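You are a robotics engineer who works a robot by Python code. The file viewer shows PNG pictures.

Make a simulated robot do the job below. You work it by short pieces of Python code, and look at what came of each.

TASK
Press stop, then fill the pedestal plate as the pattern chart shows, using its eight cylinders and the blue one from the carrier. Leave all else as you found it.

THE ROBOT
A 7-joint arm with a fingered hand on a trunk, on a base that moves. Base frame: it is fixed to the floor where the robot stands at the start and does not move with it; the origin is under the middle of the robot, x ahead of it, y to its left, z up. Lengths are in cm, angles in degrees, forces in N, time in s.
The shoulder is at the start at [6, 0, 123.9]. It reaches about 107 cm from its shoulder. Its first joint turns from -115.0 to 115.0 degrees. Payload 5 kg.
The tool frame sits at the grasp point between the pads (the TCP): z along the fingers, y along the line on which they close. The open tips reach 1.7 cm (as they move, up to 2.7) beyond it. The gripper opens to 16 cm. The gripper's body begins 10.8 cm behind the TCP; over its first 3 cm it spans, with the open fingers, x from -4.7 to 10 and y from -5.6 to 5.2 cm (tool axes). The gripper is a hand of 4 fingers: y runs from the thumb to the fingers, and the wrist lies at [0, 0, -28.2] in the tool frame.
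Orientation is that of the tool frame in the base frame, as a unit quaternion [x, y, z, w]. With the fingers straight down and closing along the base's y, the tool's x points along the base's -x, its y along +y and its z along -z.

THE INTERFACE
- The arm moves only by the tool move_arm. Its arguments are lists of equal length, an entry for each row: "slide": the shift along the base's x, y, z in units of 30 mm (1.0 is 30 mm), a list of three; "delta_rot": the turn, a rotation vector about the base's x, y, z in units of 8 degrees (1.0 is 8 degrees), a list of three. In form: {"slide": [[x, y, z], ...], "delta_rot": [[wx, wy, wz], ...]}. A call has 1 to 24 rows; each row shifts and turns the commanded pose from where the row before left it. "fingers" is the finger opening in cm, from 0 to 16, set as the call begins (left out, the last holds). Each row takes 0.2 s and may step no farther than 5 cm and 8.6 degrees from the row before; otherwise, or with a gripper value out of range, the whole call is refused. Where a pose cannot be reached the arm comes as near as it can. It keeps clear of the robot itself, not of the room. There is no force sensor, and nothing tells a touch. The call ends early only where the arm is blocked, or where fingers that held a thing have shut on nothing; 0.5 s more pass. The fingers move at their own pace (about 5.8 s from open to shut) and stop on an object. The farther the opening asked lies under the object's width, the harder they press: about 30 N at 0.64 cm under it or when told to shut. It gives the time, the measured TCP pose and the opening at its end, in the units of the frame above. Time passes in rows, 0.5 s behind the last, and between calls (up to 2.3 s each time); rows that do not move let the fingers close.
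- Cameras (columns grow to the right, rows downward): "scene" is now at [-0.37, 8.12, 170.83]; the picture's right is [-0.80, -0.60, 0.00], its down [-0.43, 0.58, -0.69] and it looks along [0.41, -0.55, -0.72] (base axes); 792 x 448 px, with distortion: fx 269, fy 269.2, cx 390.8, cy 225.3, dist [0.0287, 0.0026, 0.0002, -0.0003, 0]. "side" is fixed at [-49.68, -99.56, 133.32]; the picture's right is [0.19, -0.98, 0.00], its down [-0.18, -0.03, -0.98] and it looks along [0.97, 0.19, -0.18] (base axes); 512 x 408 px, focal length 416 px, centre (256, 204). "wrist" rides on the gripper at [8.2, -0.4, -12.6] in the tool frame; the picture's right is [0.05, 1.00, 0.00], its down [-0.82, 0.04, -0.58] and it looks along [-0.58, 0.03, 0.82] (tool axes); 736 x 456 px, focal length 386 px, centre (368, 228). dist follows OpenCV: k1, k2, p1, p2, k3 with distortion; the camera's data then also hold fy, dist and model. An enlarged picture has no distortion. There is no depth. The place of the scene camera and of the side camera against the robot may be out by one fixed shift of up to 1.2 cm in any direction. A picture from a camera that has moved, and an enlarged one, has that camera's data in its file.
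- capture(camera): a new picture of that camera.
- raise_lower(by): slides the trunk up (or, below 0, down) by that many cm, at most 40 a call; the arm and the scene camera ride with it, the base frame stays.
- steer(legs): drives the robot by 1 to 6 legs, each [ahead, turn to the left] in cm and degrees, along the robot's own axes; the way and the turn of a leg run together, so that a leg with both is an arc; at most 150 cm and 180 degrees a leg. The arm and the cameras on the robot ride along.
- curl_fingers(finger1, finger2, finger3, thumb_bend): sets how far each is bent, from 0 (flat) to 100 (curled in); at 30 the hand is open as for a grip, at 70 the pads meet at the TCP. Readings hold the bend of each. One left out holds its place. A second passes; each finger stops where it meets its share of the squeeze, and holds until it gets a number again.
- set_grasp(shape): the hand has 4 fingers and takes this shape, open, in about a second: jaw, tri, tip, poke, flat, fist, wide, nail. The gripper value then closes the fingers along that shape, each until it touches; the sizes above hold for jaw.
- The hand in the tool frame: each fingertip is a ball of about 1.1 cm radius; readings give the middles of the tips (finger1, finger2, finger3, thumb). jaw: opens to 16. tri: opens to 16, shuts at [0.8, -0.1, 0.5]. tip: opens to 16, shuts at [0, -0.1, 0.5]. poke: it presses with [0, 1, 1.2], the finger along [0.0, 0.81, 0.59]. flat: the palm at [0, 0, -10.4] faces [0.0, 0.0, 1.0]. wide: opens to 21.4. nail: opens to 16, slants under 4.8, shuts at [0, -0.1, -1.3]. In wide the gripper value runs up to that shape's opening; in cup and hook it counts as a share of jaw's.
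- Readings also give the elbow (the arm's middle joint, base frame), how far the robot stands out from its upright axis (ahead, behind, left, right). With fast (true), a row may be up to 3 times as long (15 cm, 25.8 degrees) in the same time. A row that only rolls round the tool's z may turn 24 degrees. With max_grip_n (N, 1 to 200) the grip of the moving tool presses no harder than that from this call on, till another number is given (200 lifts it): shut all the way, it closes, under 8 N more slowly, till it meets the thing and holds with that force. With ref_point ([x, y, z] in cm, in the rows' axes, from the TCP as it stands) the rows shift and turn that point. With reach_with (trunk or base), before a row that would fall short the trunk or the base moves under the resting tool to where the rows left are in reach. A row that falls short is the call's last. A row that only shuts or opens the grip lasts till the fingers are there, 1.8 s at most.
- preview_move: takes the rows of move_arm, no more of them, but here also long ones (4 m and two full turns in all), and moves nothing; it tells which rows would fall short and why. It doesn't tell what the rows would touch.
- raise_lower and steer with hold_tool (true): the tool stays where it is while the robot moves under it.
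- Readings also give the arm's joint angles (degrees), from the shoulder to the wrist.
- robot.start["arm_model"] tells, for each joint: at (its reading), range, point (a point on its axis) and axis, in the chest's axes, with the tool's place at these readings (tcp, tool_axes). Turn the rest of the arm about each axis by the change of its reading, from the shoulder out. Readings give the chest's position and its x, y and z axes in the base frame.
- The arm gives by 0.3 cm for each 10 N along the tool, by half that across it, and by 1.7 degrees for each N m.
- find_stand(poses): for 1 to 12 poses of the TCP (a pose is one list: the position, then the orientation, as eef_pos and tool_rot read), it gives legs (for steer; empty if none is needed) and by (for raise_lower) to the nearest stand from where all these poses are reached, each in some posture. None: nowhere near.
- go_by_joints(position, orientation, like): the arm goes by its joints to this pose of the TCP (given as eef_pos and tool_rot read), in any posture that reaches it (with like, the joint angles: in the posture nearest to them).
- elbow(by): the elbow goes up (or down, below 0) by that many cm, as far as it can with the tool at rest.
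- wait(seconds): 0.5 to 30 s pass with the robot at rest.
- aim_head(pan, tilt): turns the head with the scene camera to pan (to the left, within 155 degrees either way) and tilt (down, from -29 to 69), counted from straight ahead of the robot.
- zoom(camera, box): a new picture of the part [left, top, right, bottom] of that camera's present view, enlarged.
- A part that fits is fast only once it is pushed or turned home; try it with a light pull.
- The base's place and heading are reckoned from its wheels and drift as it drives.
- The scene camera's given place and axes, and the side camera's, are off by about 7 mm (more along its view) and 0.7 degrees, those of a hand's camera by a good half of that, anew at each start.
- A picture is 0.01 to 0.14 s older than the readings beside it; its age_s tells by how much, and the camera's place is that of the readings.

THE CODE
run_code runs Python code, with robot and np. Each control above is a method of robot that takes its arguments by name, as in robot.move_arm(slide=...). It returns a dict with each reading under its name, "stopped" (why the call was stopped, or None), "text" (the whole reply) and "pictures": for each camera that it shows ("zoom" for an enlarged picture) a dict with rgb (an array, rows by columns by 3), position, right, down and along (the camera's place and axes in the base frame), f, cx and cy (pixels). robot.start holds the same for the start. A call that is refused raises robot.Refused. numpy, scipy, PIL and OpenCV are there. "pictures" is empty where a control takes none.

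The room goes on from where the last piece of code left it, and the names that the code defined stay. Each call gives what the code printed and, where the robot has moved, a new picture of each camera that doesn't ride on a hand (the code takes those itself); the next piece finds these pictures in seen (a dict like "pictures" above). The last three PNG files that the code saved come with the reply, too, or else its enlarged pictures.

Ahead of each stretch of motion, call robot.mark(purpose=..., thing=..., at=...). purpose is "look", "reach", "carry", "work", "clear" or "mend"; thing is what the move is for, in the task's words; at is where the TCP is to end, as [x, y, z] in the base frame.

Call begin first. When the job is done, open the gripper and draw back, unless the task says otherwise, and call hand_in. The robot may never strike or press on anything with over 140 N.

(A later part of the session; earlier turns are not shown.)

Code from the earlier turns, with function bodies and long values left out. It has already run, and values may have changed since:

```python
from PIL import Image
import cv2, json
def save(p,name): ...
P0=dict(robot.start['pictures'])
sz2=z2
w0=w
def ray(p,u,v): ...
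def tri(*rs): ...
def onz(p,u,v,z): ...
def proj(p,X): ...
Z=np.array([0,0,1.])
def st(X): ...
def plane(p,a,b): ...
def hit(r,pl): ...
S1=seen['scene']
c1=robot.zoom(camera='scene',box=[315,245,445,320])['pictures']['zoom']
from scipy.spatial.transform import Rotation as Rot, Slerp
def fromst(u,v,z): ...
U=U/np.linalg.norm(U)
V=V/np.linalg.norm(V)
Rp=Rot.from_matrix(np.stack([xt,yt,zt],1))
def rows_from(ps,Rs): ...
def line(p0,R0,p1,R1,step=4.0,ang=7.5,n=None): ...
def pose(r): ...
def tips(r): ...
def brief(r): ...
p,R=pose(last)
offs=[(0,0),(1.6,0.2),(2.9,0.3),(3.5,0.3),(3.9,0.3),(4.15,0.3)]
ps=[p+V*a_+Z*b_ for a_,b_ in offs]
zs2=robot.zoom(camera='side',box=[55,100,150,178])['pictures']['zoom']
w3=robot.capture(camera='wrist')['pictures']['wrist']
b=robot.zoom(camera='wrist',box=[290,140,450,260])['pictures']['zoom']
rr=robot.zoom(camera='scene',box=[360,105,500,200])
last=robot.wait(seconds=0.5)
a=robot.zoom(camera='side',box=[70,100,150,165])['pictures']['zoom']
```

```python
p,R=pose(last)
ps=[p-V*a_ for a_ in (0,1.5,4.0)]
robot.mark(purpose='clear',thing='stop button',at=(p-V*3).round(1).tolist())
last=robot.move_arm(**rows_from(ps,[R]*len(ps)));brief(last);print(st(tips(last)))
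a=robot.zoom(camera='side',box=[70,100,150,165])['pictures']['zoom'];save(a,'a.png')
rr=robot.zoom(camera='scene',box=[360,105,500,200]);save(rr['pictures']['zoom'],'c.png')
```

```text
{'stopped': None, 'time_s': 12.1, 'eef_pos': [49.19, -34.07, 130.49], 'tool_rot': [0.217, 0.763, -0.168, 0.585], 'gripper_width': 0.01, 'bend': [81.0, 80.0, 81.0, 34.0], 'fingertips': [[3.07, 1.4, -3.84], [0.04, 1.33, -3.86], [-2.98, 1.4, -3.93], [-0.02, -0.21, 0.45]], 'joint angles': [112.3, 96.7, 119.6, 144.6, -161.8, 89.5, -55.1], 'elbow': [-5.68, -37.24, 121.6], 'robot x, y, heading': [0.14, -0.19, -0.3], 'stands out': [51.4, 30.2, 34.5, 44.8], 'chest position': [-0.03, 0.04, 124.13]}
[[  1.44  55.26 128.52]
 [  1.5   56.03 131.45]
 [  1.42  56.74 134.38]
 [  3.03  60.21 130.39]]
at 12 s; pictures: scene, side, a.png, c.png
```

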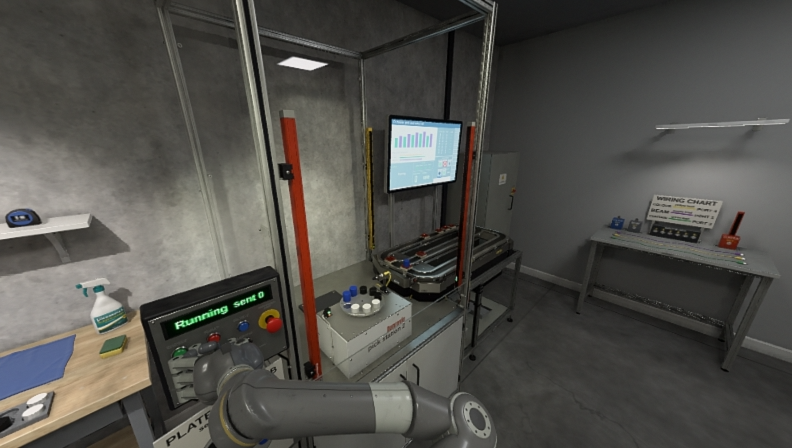

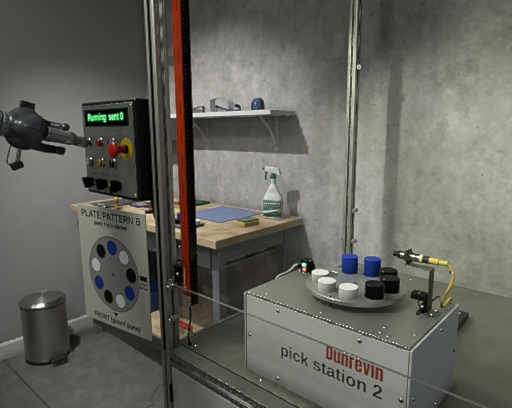

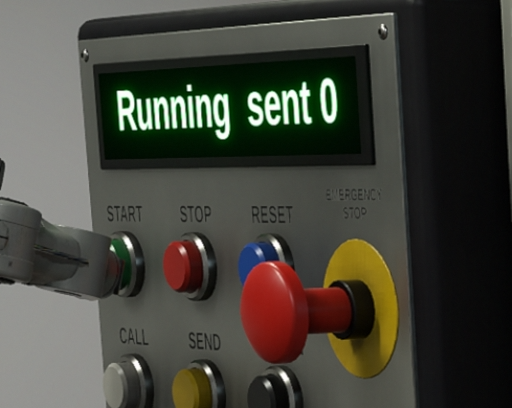

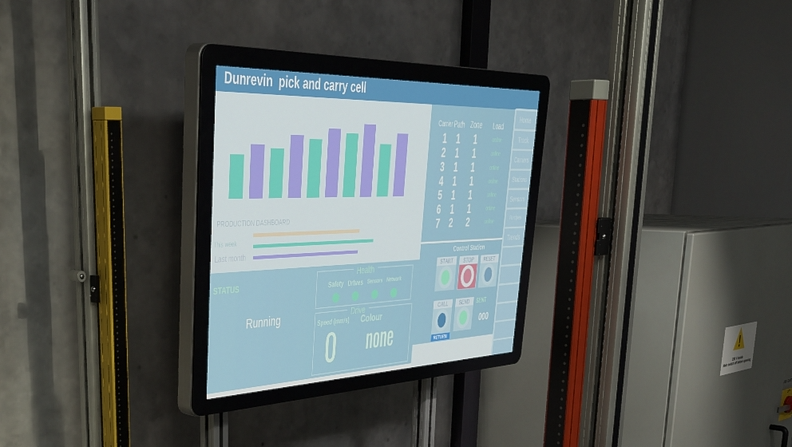

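```python
a=robot.zoom(camera='side',box=[70,125,115,161])['pictures']['zoom'];save(a,'a.png')
print(proj(a,tips(last)))
b=robot.zoom(camera='scene',box=[165,315,285,385])['pictures']['zoom'];save(b,'b.png')
print(proj(b,tips(last)),proj(b,fromst(3.0,64.65,130.4)))
c=robot.zoom(camera='wrist',box=[190,30,450,270])['pictures']['zoom'];save(c,'c.png')
print(proj(c,tips(last)),proj(c,fromst(3.0,64.65,130.4)))
```

```text
[[-93.2  255.17]
 [-68.39 123.  ]
 [-48.52  -9.3 ]
 [147.88 167.88]]
[[322.15 341.98]
 [301.92 259.94]
 [276.94 179.71]
 [330.69 197.72]] [302.55 136.39]
[[563.28 330.07]
 [534.06 491.84]
 [520.17 614.3 ]
 [442.67 344.86]] [444.7  293.75]
at 12 s; pictures: a.png, b.png, c.png
```

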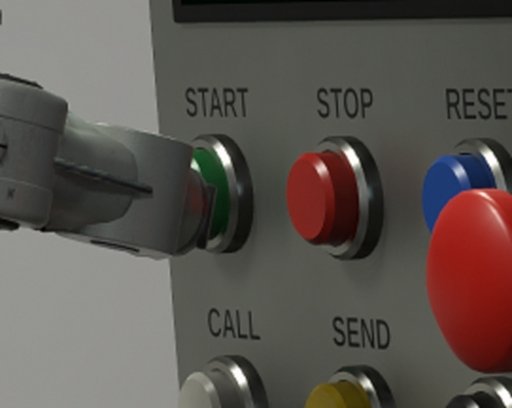

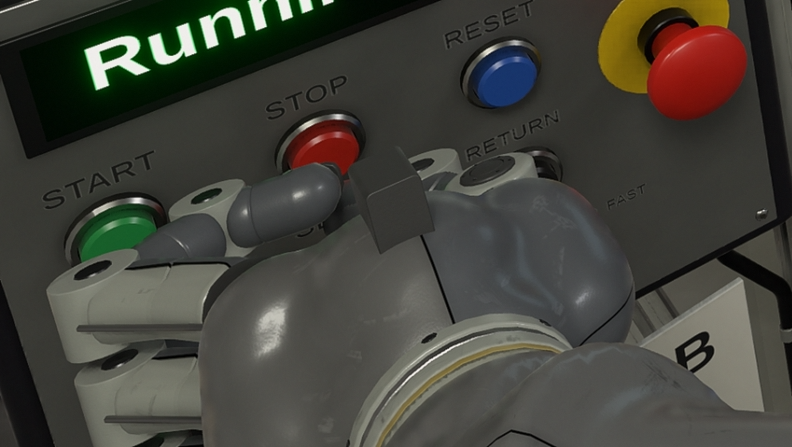

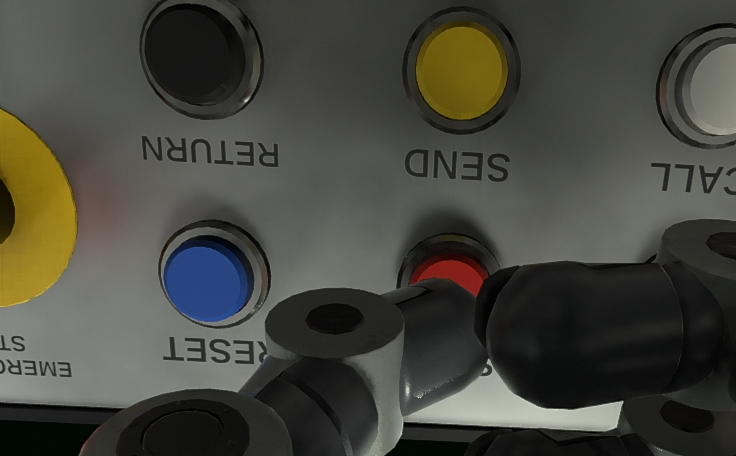

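```python
def overlay(p,pts,rad=1.1,name='a.png',gamma=0.7,scale=1):
    im=(255*(p['rgb']/255.)**gamma).astype(np.uint8).copy()
    if scale!=1: im=cv2.resize(im,None,fx=scale,fy=scale,interpolation=cv2.INTER_CUBIC)
    for X in pts:
        q=proj(p,X)*scale;d=(X-p['position'])@p['along']
        cv2.circle(im,(int(round(q[0])),int(round(q[1]))),int(scale*rad*p['f']/d),(255,255,0),1,cv2.LINE_AA)
        cv2.circle(im,(int(round(q[0])),int(round(q[1]))),2,(255,255,0),-1)
    Image.fromarray(im).save(name)
SB=fromst(3.0,64.65,130.4)
a=robot.zoom(camera='side',box=[48,118,112,169])['pictures']['zoom'];overlay(a,list(tips(last))+[SB],name='a.png',scale=2)
c=robot.zoom(camera='wrist',box=[230,140,570,400])['pictures']['zoom'];overlay(c,list(tips(last))+[SB],name='b.png',gamma=0.5,scale=1.5)
overlay(w0,list(tips(robot.start)),name='c.png',scale=1.5)
```

```text
at 12 s; pictures: a.png, b.png, c.png
```

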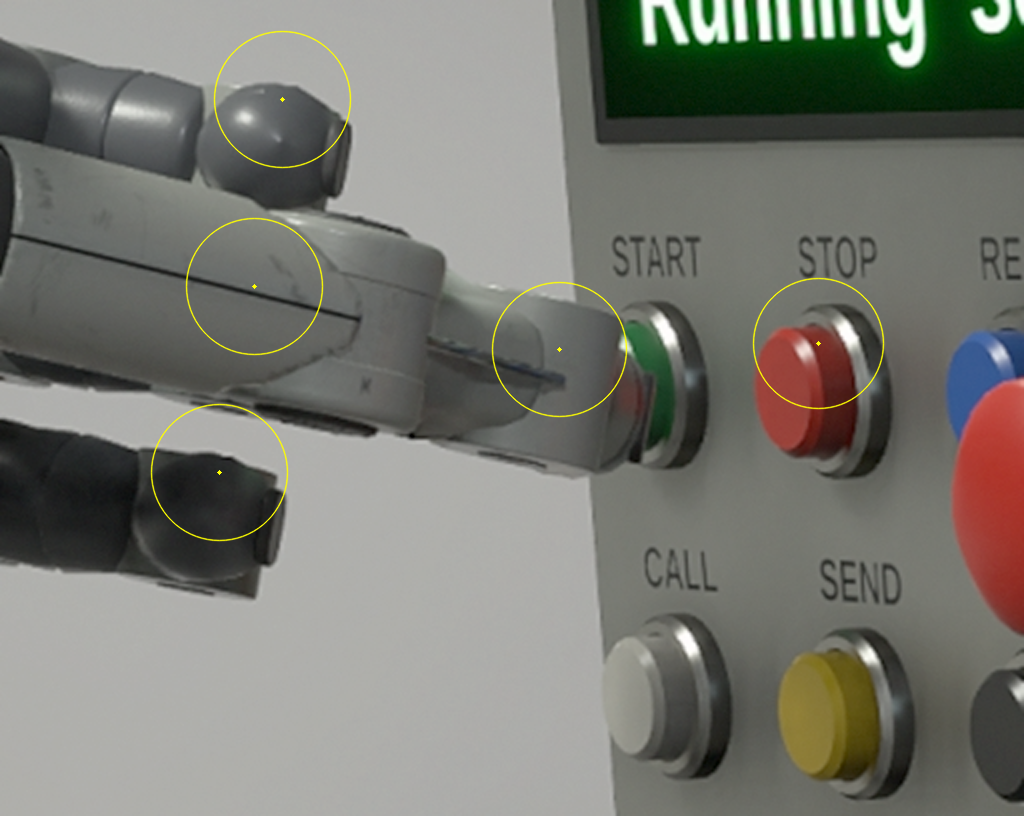

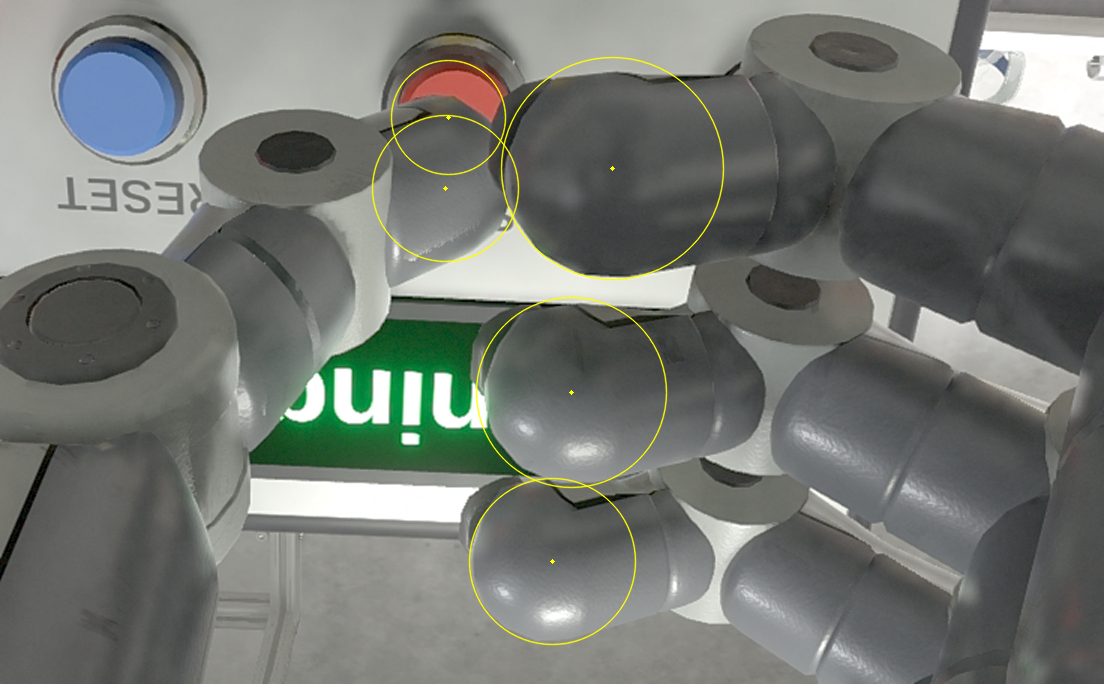

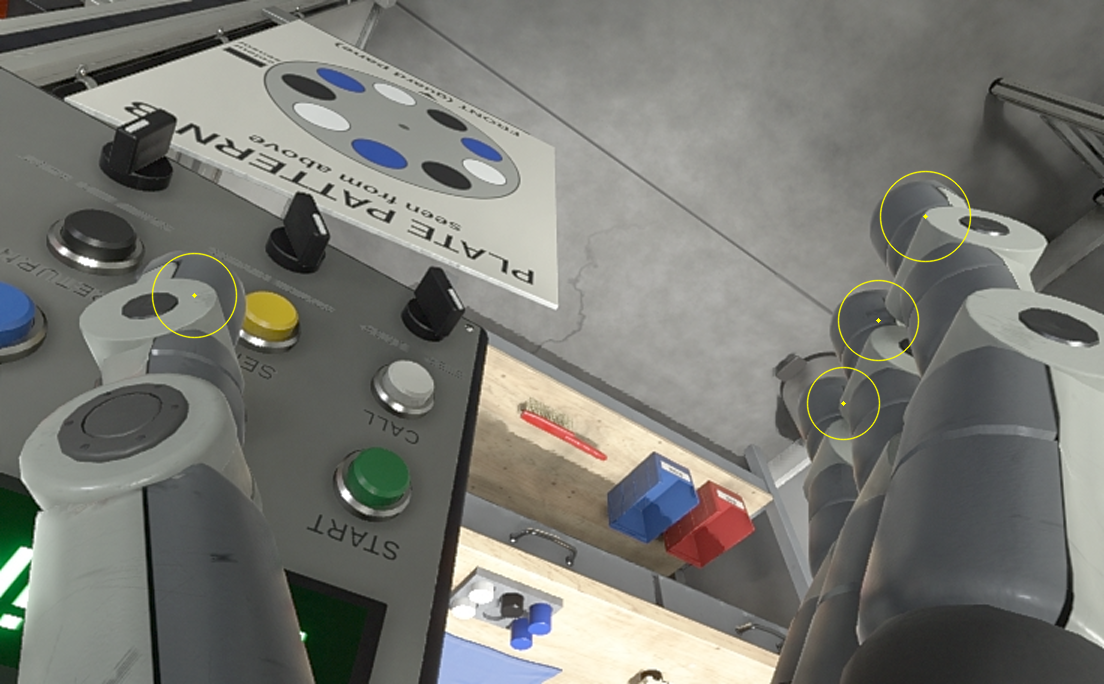

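```python
last=robot.wait(seconds=2.0);brief(last)
a=robot.zoom(camera='side',box=[70,100,150,165])['pictures']['zoom'];save(a,'a.png')
rr=robot.zoom(camera='scene',box=[380,135,470,195]);save(rr['pictures']['zoom'],'c.png')
```

```text
{'stopped': None, 'time_s': 14.1, 'eef_pos': [49.3, -34.03, 130.52], 'tool_rot': [0.217, 0.763, -0.168, 0.585], 'gripper_width': 0.01, 'bend': [81.0, 80.0, 81.0, 35.0], 'fingertips': [[3.07, 1.4, -3.84], [0.04, 1.33, -3.86], [-2.98, 1.4, -3.93], [-0.06, -0.04, 0.38]], 'joint angles': [111.8, 96.5, 120.6, 144.1, -161.3, 90.1, -55.6], 'elbow': [-5.29, -37.31, 121.39], 'robot x, y, heading': [0.12, -0.19, -0.3], 'stands out': [51.4, 30.2, 34.5, 44.9], 'chest position': [-0.03, -0.01, 123.68]}
at 14 s; pictures: scene, side, a.png, c.png
```

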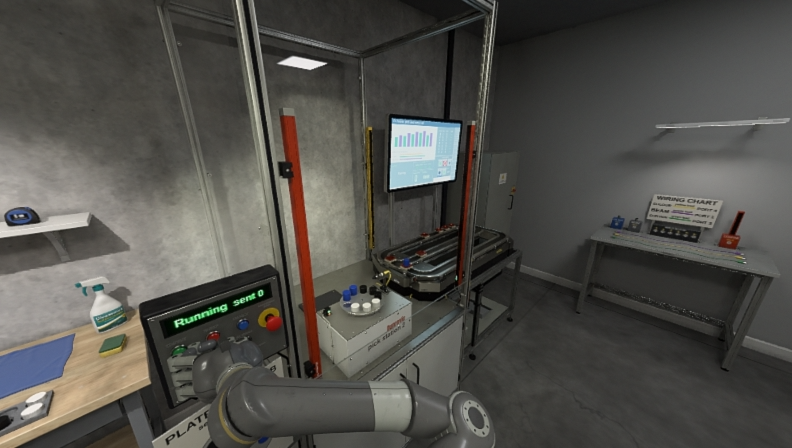

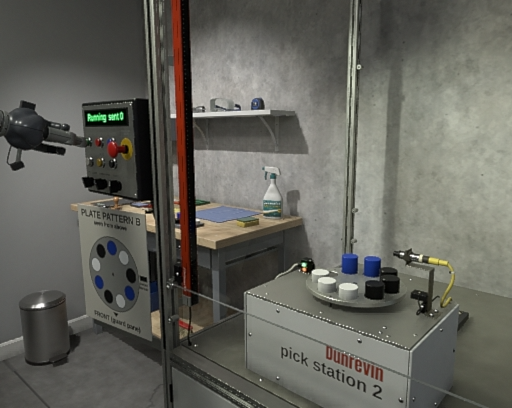

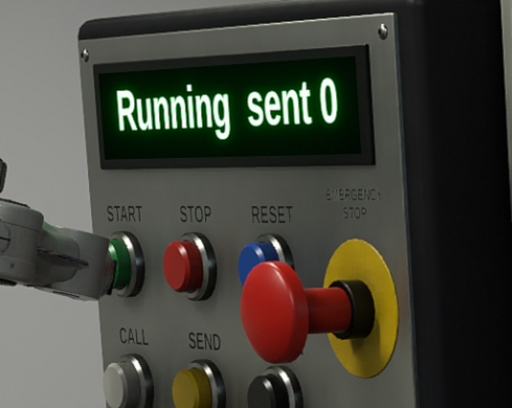

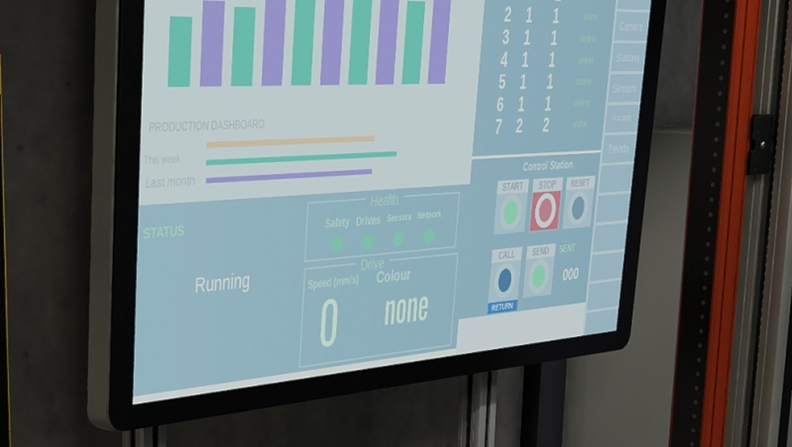

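```python
p,R=pose(last)
offs=[(0,0,0),(1.6,0.3,0.1),(2.8,0.4,0.1),(3.5,0.4,0.1),(4.1,0.4,0.1),(4.5,0.4,0.1)]
ps=[p+V*a_+U*b_+Z*c_ for a_,b_,c_ in offs]
robot.mark(purpose='work',thing='stop button',at=(p+V*3.3+U*.4).round(1).tolist())
last=robot.move_arm(**rows_from(ps,[R]*len(ps)));brief(last);print(st(tips(last)))
a=robot.zoom(camera='side',box=[80,125,125,161])['pictures']['zoom'];save(a,'a.png')
b=robot.zoom(camera='side',box=[70,100,150,165])['pictures']['zoom'];save(b,'b.png')
```

```text
{'stopped': None, 'time_s': 15.5, 'eef_pos': [51.76, -36.65, 130.63], 'tool_rot': [0.218, 0.764, -0.167, 0.584], 'gripper_width': 0.01, 'bend': [81.0, 80.0, 81.0, 94.0], 'fingertips': [[3.07, 1.4, -3.84], [0.04, 1.33, -3.86], [-2.98, 1.4, -3.93], [0.05, 0.42, 0.11]], 'joint angles': [109.1, 96.2, 118.3, 138.5, -161.9, 86.6, -56.1], 'elbow': [-3.35, -37.56, 121.33], 'robot x, y, heading': [0.09, -0.19, -0.3], 'stands out': [54.0, 30.2, 34.5, 45.1], 'chest position': [-0.26, 0.09, 123.6]}
[[  2.26  58.8  128.67]
 [  2.32  59.58 131.6 ]
 [  2.25  60.3  134.54]
 [  3.23  63.41 130.55]]
at 15 s; pictures: scene, side, a.png, b.png
```

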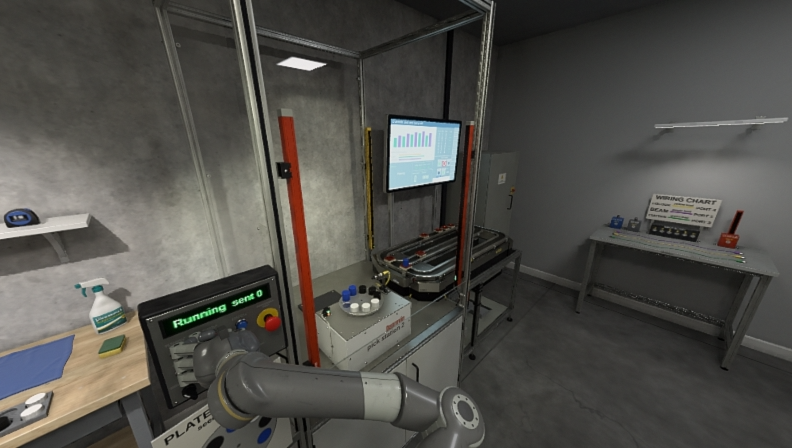

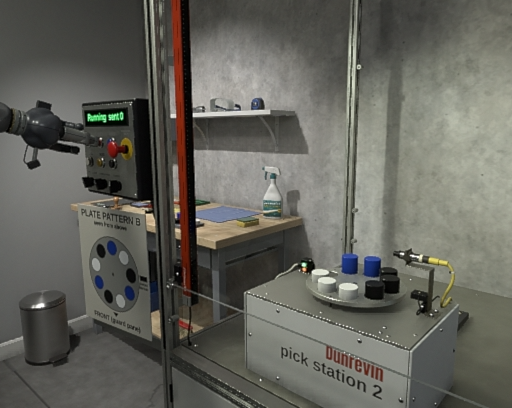

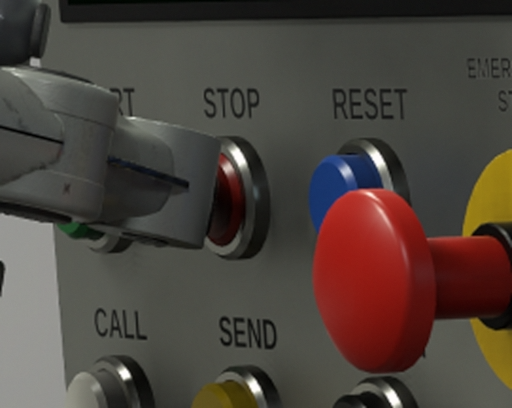

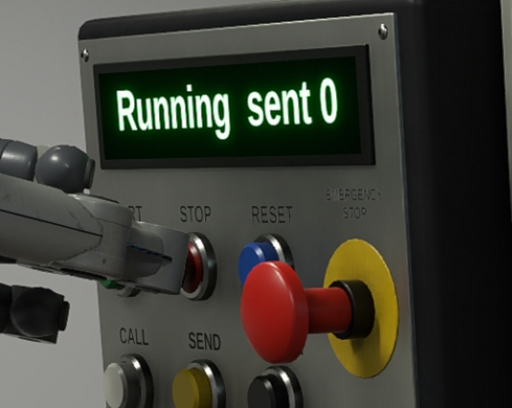

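```python
last=robot.wait(seconds=3.0);brief(last);print(st(tips(last)))
b=robot.zoom(camera='side',box=[70,100,150,165])['pictures']['zoom'];save(b,'b.png')
a=robot.zoom(camera='side',box=[80,125,125,161])['pictures']['zoom'];save(a,'a.png')
rr=robot.zoom(camera='scene',box=[380,135,470,195]);save(rr['pictures']['zoom'],'c.png')
```

```text
{'stopped': None, 'time_s': 18.5, 'eef_pos': [51.56, -35.93, 130.82], 'tool_rot': [0.214, 0.764, -0.166, 0.586], 'gripper_width': 0.01, 'bend': [81.0, 80.0, 81.0, 34.0], 'fingertips': [[3.07, 1.4, -3.84], [0.04, 1.33, -3.86], [-2.98, 1.4, -3.93], [0.0, 0.07, 0.48]], 'joint angles': [109.1, 96.2, 118.4, 139.0, -161.8, 86.7, -56.0], 'elbow': [-3.35, -37.56, 121.33], 'robot x, y, heading': [0.12, -0.19, -0.3], 'stands out': [53.9, 30.2, 34.5, 45.0], 'chest position': [-0.27, 0.2, 123.67]}
[[  1.79  58.25 128.84]
 [  1.85  59.01 131.78]
 [  1.76  59.73 134.71]
 [  3.07  63.23 130.7 ]]
at 18 s; pictures: scene, side, b.png, a.png, c.png
```

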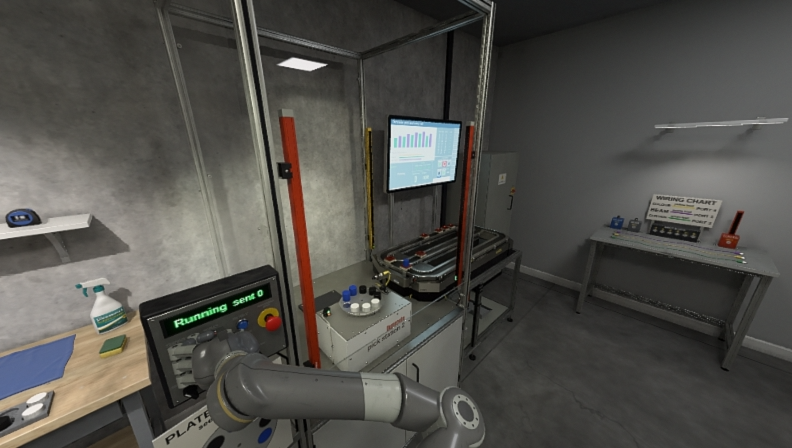

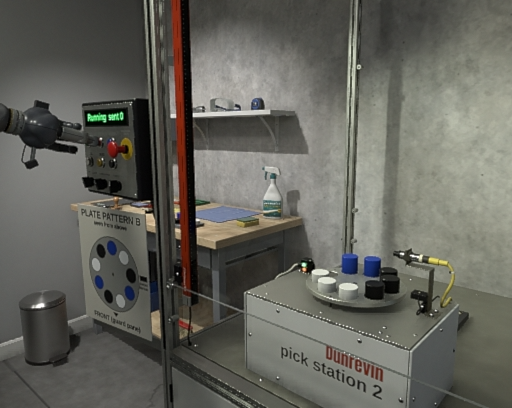

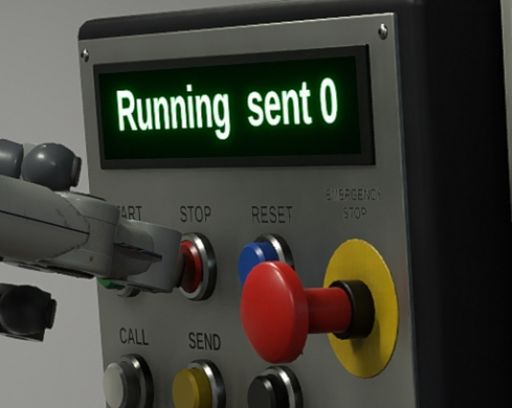

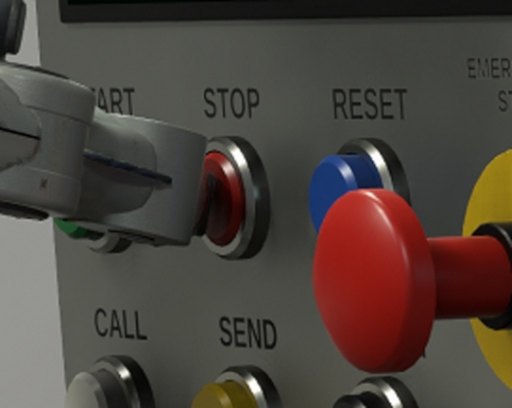

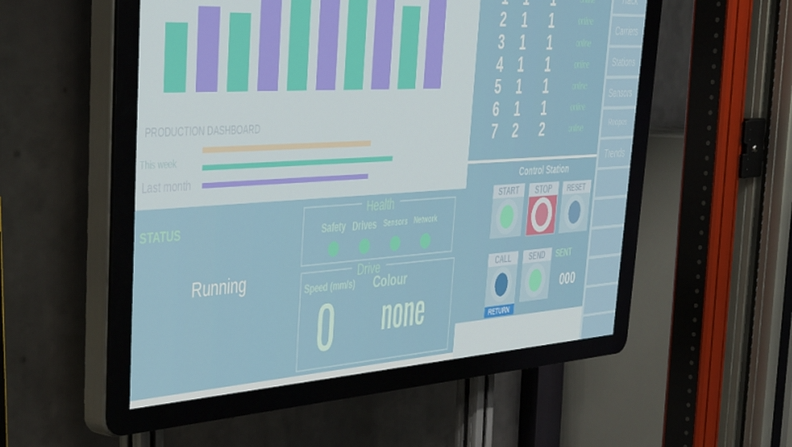

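```python
from scipy.optimize import least_squares
AM=robot.start['arm_model'];Q0=np.array(AM['at']);RG=np.array(AM['range']);PT=np.array(AM['point']);AX=np.array(AM['axis']);AX/=np.linalg.norm(AX,axis=1)[:,None]
def fk(q):
    R=np.eye(3);t=np.zeros(3);pts=[]
    for i in range(7):
        pts.append(R@PT[i]+t)
        Ri=Rot.from_rotvec(AX[i]*np.radians(q[i]-Q0[i])).as_matrix()
        t=t+R@(PT[i]-Ri@PT[i]);R=R@Ri
    return R@np.array(AM['tcp'])+t,Rot.from_matrix(R@np.array(AM['tool_axes']).T),np.array(pts)
p_,R_,pts=fk(last['joint angles']);print(p_+last['chest position'],R_.as_quat(),pts[3]+last['chest position'])
def Rdown(a):  # a: station angle of the tool's y (thumb -> fingers)
    y=np.cos(np.radians(a))*U+np.sin(np.radians(a))*V;z=-Z
    return Rot.from_matrix(np.stack([np.cross(y,z),y,z],1))
def ik(p,R,chest,head,q0,ez=None):
    Rh=Rot.from_euler('z',head,degrees=True);pl=Rh.inv().apply(p-chest);Rl=Rh.inv()*R
    def f(q):
        a,b,pts=fk(q)
        return np.r_[a-pl,np.degrees((b*Rl.inv()).as_rotvec()),0.003*(q-q0),0.05*(pts[3][2]-ez) if ez is not None else 0]
    lo=RG[:,0].copy();hi=RG[:,1].copy();lo[6]=-500;hi[6]=500
    s=least_squares(f,np.clip(q0,lo+1e-3,hi-1e-3),bounds=(lo,hi))
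    return s.x,np.linalg.norm(s.fun[:6]),Rh.apply(fk(s.x)[2][3])+chest
print('carrier',*[ (st(x) if i==0 else x) for i,x in enumerate(tri(ray(sz2,511,121),ray(c1,553,90)))])
ch=fromst(80,26,124)
for ez in (10,25):
  for name,P,angs in [('plate',fromst(66.7,90.5,101),(130,190,250)),('carrier',fromst(111,103,101),(150,180))]:
    for an in angs:
        q,e,el=ik(P,Rdown(an),ch,-32,np.array([30,50,70,70,-70,100,-140.]),ez)
        print(ez,name,an,q.round(0),round(e,2),st(el))
```

```text
[ 51.8  -35.92 130.53] [ 0.21  0.76 -0.17  0.58] [ -3.65 -37.46 121.38]
carrier [109.62 101.33 103.27] [0.34, 0.34]
10 plate 130 [  33.   74.   81.   91. -103.   97.  -14.] 0.0 [ 96.86  65.49 134.31]
10 plate 190 [  33.   73.   81.   91. -103.   97.  -74.] 0.0 [ 96.83  65.47 134.41]
10 plate 250 [  33.   73.   81.   91. -103.   97. -134.] 0.0 [ 96.81  65.46 134.5 ]
10 carrier 150 [  31.   74.   33.   28.  -62.   99. -106.] 0.03 [ 97.92  65.74 131.27]
10 carrier 180 [  31.   74.   34.   28.  -63.   99. -136.] 0.03 [ 97.99  65.71 131.23]
25 plate 130 [ 15.  46.  41.  91. -52.  65. -21.] 0.0 [ 85.41  61.62 148.61]
25 plate 190 [ 17.  47.  43.  91. -55.  66. -80.] 0.0 [ 86.12  61.82 148.2 ]
25 plate 250 [  18.   48.   45.   91.  -57.   67. -139.] 0.0 [ 86.68  61.97 147.86]
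25 carrier 150 [  26.   72.   11.   29.  -39.   95. -110.] 0.15 [ 96.18  66.33 132.46]
25 carrier 180 [  27.   72.   12.   29.  -40.   95. -140.] 0.15 [ 96.24  66.31 132.45]
at 18 s; pictures: none, as the robot has not moved
```

```python
from scipy.special import comb
def bez(P,n=400):
    P=np.array(P,float);k=len(P)-1;s=np.linspace(0,1,n)
    return sum(comb(k,i)*np.outer(s**i*(1-s)**(k-i),P[i]) for i in range(k+1))
def smooth(x): x=np.clip(x,0,1);return x*x*(3-2*x)
def curve(P,R0,R1,n,rot=(0,1),ease=0.5):
    C=bez(P);L=np.r_[0,np.cumsum(np.linalg.norm(np.diff(C,axis=0),axis=1))];L/=L[-1]
    t=np.linspace(0,1,n+1);s=(1-ease)*t+ease*smooth(t)
    ps=[np.array([np.interp(k,L,C[:,j]) for j in range(3)]) for k in s]
    sl=Slerp([0,1],Rot.concatenate([R0,R1]))
    Rs=[sl(float(np.clip((k-rot[0])/(rot[1]-rot[0]),0,1))) for k in s]
    return ps,Rs
cmdp=ps[-1].copy();cmdR=Rp
TR=np.array([35,-12,114.])
ps,Rs=curve([cmdp,cmdp-V*16,TR],cmdR,Rdown(212),15,rot=(0.1,1),ease=0.4)
rw=rows_from(ps,Rs)
print(np.linalg.norm(rw['slide'],axis=1).max()*3,np.linalg.norm(rw['delta_rot'],axis=1).max()*8)
pv=robot.preview_move(**rw);print(pv['text'])
q=np.array(last['joint angles'])
for a_,b_ in zip(ps,Rs):
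    q,e,el=ik(a_,b_,np.array([0,0,123.9]),0,q)
print(q,e,el)
if 'every row is in reach' in pv['text']:
    robot.mark(purpose='clear',thing='stop button',at=TR.tolist())
    last=robot.move_arm(**rw);brief(last)
    b=robot.zoom(camera='side',box=[70,100,150,165])['pictures']['zoom'];save(b,'b.png')
    rr=robot.zoom(camera='scene',box=[130,270,310,410]);save(rr['pictures']['zoom'],'c.png')
```

```text
2.9106617740966216 7.159895176627956
every row is in reach
fingertips at the last pose, as now bent (base frame): [[32.0, -10.7, 117.8], [35.0, -10.7, 117.8], [38.0, -10.7, 117.8], [35.0, -12.0, 113.5]]
[  94.39   79.38  118.44  136.4  -106.06  125.88  -86.93] 6.435180022091694e-05 [  6.57 -37.83 132.89]
{'stopped': None, 'time_s': 21.9, 'eef_pos': [34.73, -12.3, 114.03], 'tool_rot': [0.0, 1.0, 0.001, -0.001], 'gripper_width': 0.01, 'bend': [81.0, 80.0, 81.0, 35.0], 'fingertips': [[3.07, 1.4, -3.84], [0.04, 1.33, -3.86], [-2.98, 1.4, -3.93], [0.0, -0.04, 0.39]], 'joint angles': [95.1, 79.0, 118.4, 136.4, -105.5, 125.4, -87.1], 'elbow': [6.19, -37.92, 132.99], 'robot x, y, heading': [0.12, -0.19, -0.3], 'stands out': [40.9, 30.2, 34.5, 46.1], 'chest position': [-0.09, 0.01, 123.78]}
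at 22 s; pictures: scene, side, b.png, c.png
```

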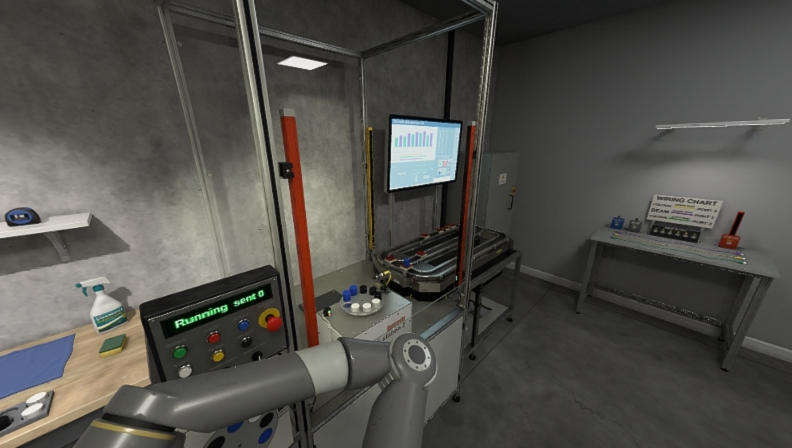

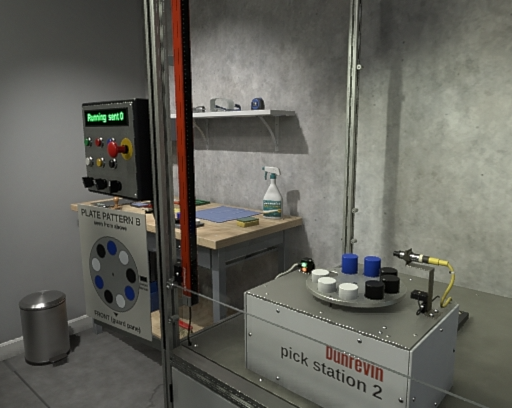

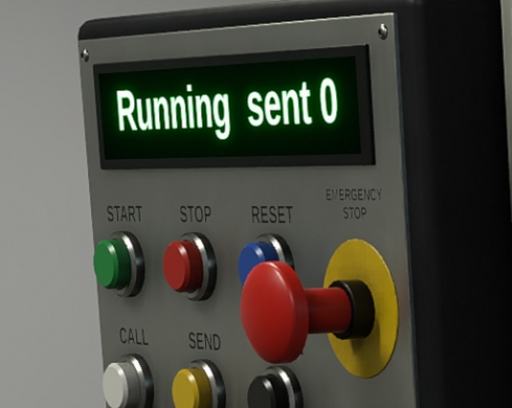

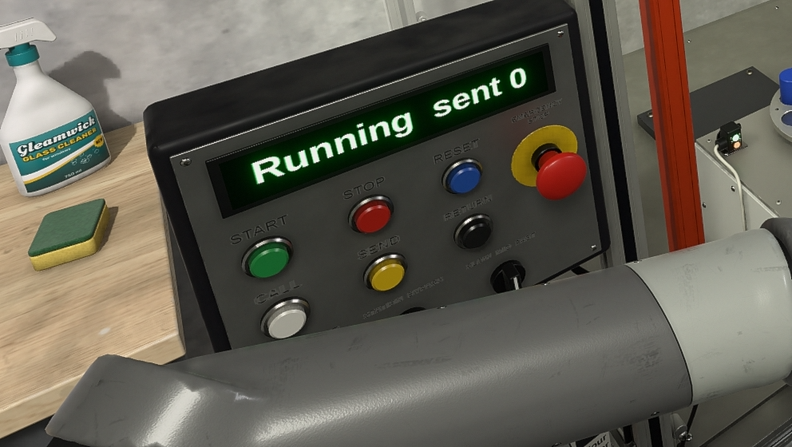

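```python
cmdp=TR.copy();cmdR=Rdown(212)
S2=seen['scene']
d=np.abs(cv2.GaussianBlur(S2['rgb'],(3,3),0).astype(int)-cv2.GaussianBlur(S1['rgb'],(3,3),0).astype(int))
d2=np.abs(cv2.GaussianBlur(seen['side']['rgb'],(3,3),0).astype(int)-cv2.GaussianBlur(P0['side']['rgb'],(3,3),0).astype(int))
im=np.zeros((448,792+512,3),np.uint8);im[:,:792]=np.clip(d*5,0,255);im[:408,792:]=np.clip(d2*5,0,255)
Image.fromarray(im).save('a.png')
b=robot.zoom(camera='scene',box=[150,0,550,200])['pictures']['zoom'];save(b,'b.png')
c=robot.zoom(camera='scene',box=[340,140,560,300])['pictures']['zoom'];save(c,'c.png')
```

```text
at 22 s; pictures: a.png, b.png, c.png
```

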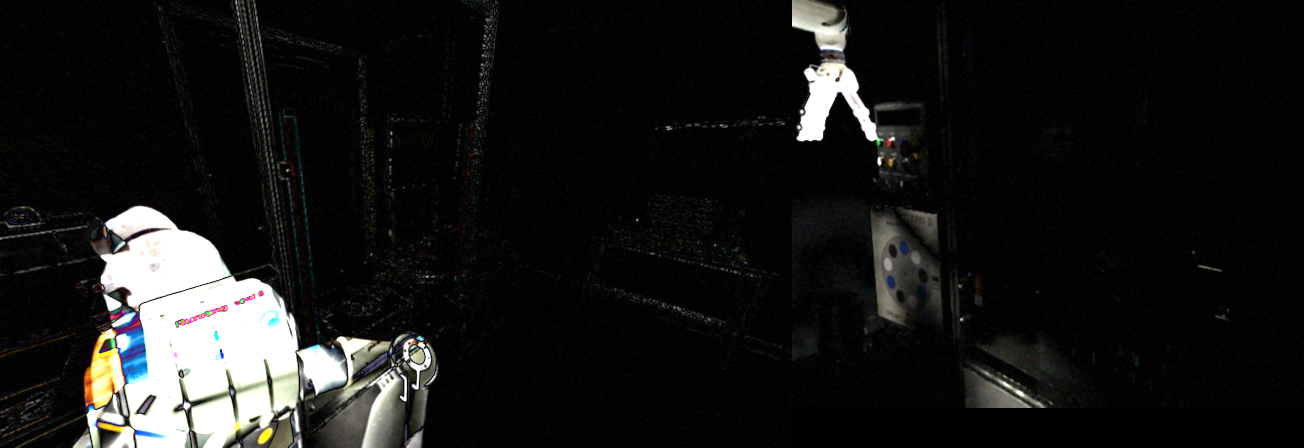

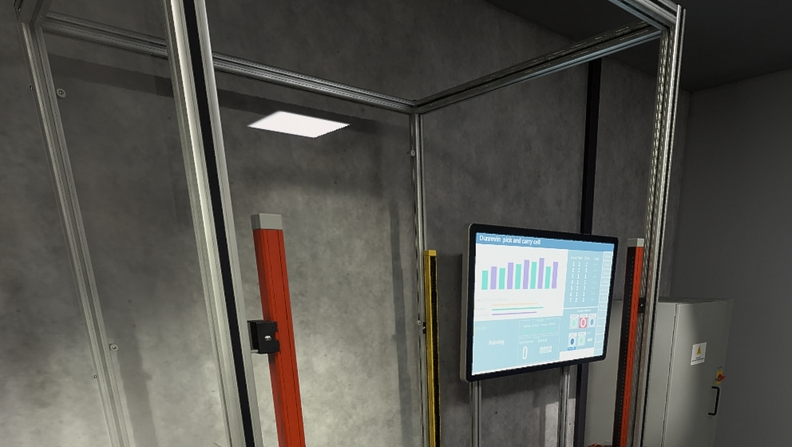

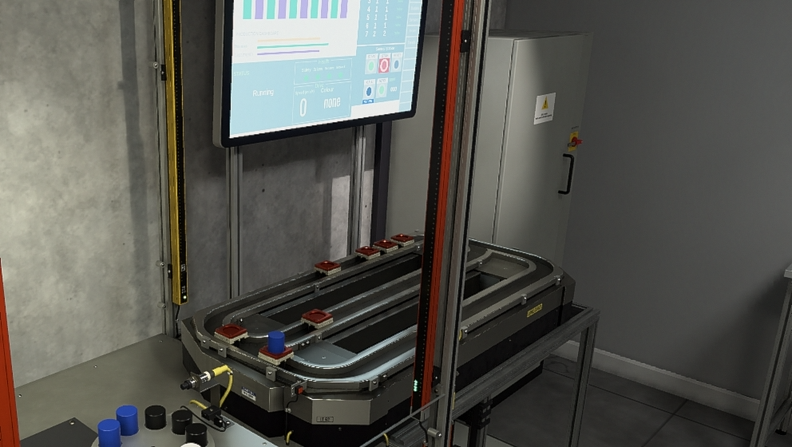

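```python
robot.mark(purpose='look',thing='signal lamp of the machine, after stop',at=TR.tolist())
last=robot.aim_head(pan=-75,tilt=-12)
b=robot.zoom(camera='scene',box=[150,20,620,290])['pictures']['zoom'];save(b,'b.png')
```

```text
at 23 s; pictures: scene, side, b.png
```

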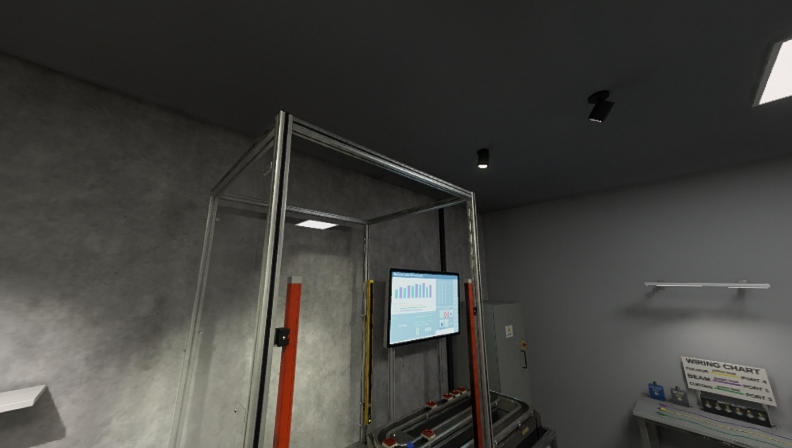

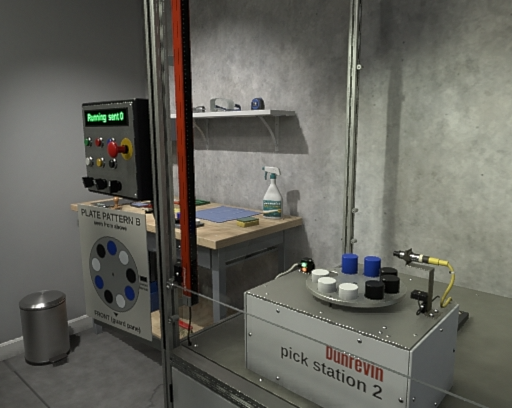

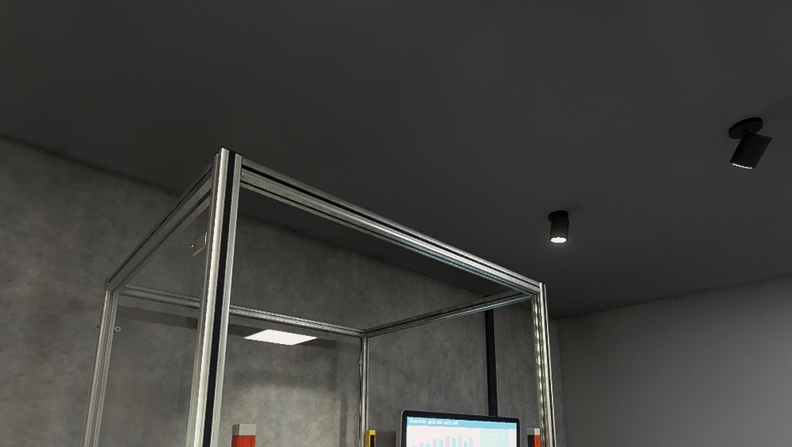

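```python
robot.mark(purpose='look',thing='floor on the way to the pedestal plate',at=TR.tolist())
last=robot.aim_head(pan=-135,tilt=52)
S3=robot.capture(camera='scene')['pictures']['scene']
im=(255*(S3['rgb']/255.)**0.7).astype(np.uint8).copy()
for u in range(-40,161,20):
    for v in range(-60,61,20):
        X=fromst(u,v,0)
        if (X-S3['position'])@S3['along']>20:
            q=proj(S3,X);cv2.circle(im,(int(q[0]),int(q[1])),2,(255,255,0) if v else (255,0,0),-1)
Image.fromarray(im).save('a.png')
b=robot.zoom(camera='side',box=[70,100,190,200])['pictures']['zoom'];save(b,'b.png')
```

```text
at 25 s; pictures: scene, side, a.png, b.png
```

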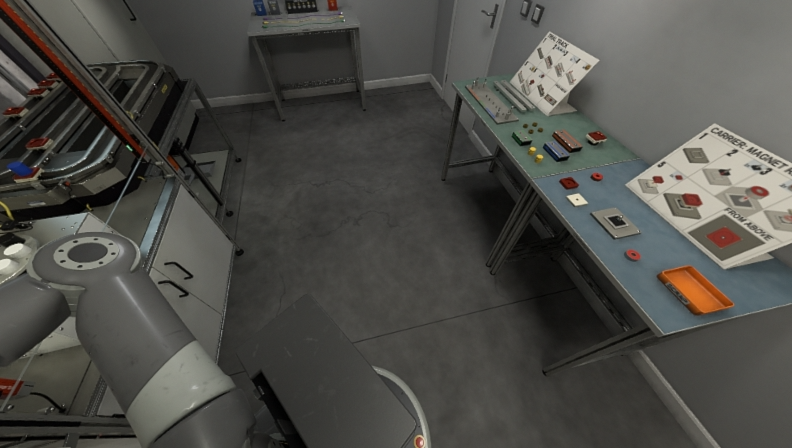

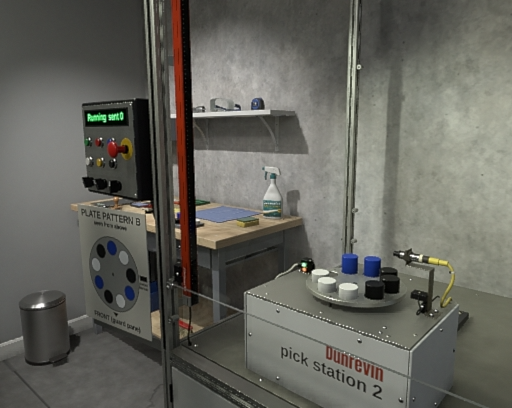

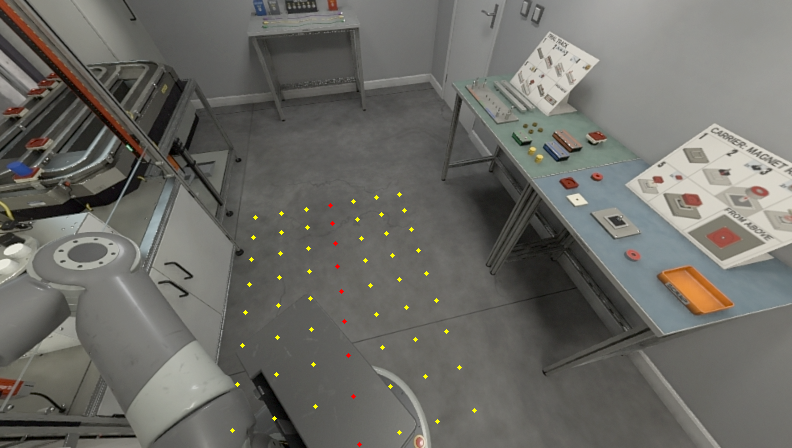

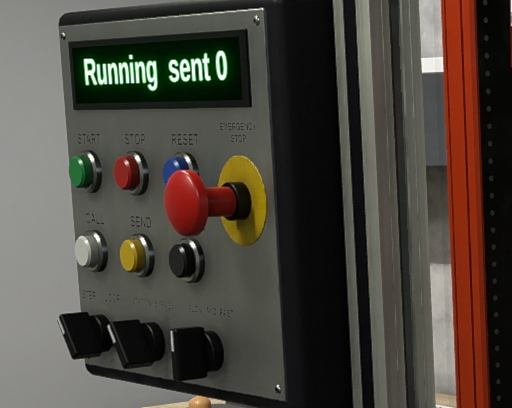

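```python
robot.mark(purpose='reach',thing='pedestal plate',at=fromst(93.6,60,114).round(1).tolist())
last=robot.steer(legs=[[12,-120.7],[61,0],[24,89]]);brief(last)
last=robot.aim_head(pan=0,tilt=48);print(last['text'])
x,y,h=last['robot x, y, heading'];print(st([x,y,0]),h,st(last['eef_pos']))
b=robot.zoom(camera='side',box=[70,100,190,200])['pictures']['zoom'];save(b,'b.png')
```

```text
{'stopped': None, 'time_s': 37.0, 'eef_pos': [0.9, -111.29, 113.89], 'tool_rot': [0.276, 0.961, 0.001, 0.001], 'gripper_width': 0.01, 'bend': [81.0, 80.0, 81.0, 35.0], 'fingertips': [[3.07, 1.4, -3.84], [0.04, 1.33, -3.86], [-2.98, 1.4, -3.93], [0.0, -0.04, 0.39]], 'joint angles': [95.0, 79.0, 118.4, 136.4, -105.3, 125.1, -87.4], 'elbow': [-36.96, -117.5, 133.12], 'robot x, y, heading': [-22.12, -82.21, -32.9], 'stands out': [41.0, 30.2, 34.5, 46.1], 'chest position': [-21.91, -82.22, 123.77]}
time_s: 39.6
eef_pos: [0.89, -111.28, 113.89]
tool_rot: [0.276, 0.961, 0.002, 0.002]
gripper_width: 0.01
shape: poke
bend: [81.0, 80.0, 81.0, 35.0]
fingertips: [[3.07, 1.4, -3.84], [0.04, 1.33, -3.86], [-2.98, 1.4, -3.93], [0.0, -0.04, 0.39]]
joint angles: [95.0, 79.0, 118.4, 136.4, -105.3, 125.1, -87.4]
elbow: [-37.29, -117.64, 132.96]
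trunk travel left (down, up): [-84.7, 14.3]
robot x, y, heading: [-22.12, -82.21, -32.9]
stands out: [41.0, 30.2, 34.5, 46.1]
chest position: [-21.93, -82.22, 123.77]
chest axes: [[0.843, -0.5379, 0.0], [0.5379, 0.843, 0.0001], [0.0, -0.0001, 1.0]]
head pan, tilt: [0.0, 48.0]
[81.44 24.81  0.  ] -32.9 [ 93.89  59.73 113.89]
at 40 s; pictures: scene, side, b.png
```

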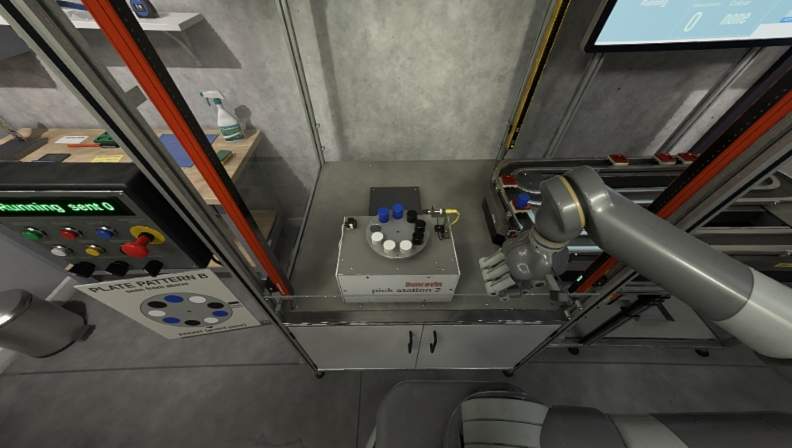

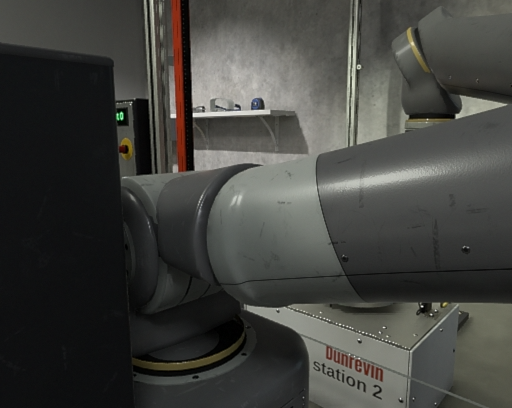

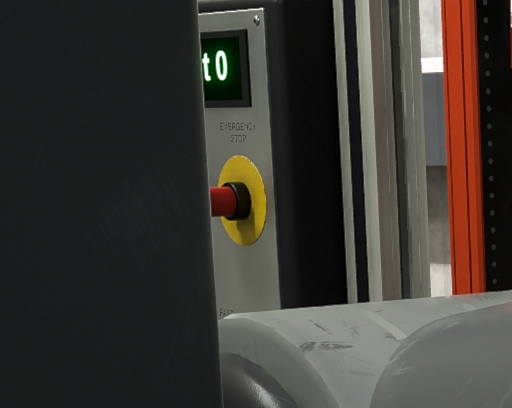

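```python
S4=seen['scene']
g1=robot.zoom(camera='scene',box=[335,193,467,268])['pictures']['zoom'];overlay(g1,[],name='a.png',gamma=0.8,scale=2)
g2=robot.zoom(camera='scene',box=[460,120,700,310])['pictures']['zoom'];save(g2,'b.png')
g3=robot.zoom(camera='scene',box=[60,250,290,350])['pictures']['zoom'];save(g3,'c.png')
print(st(g1['position']))
```

```text
[ 65.73  28.29 170.5 ]
at 40 s; pictures: a.png, b.png, c.png
```

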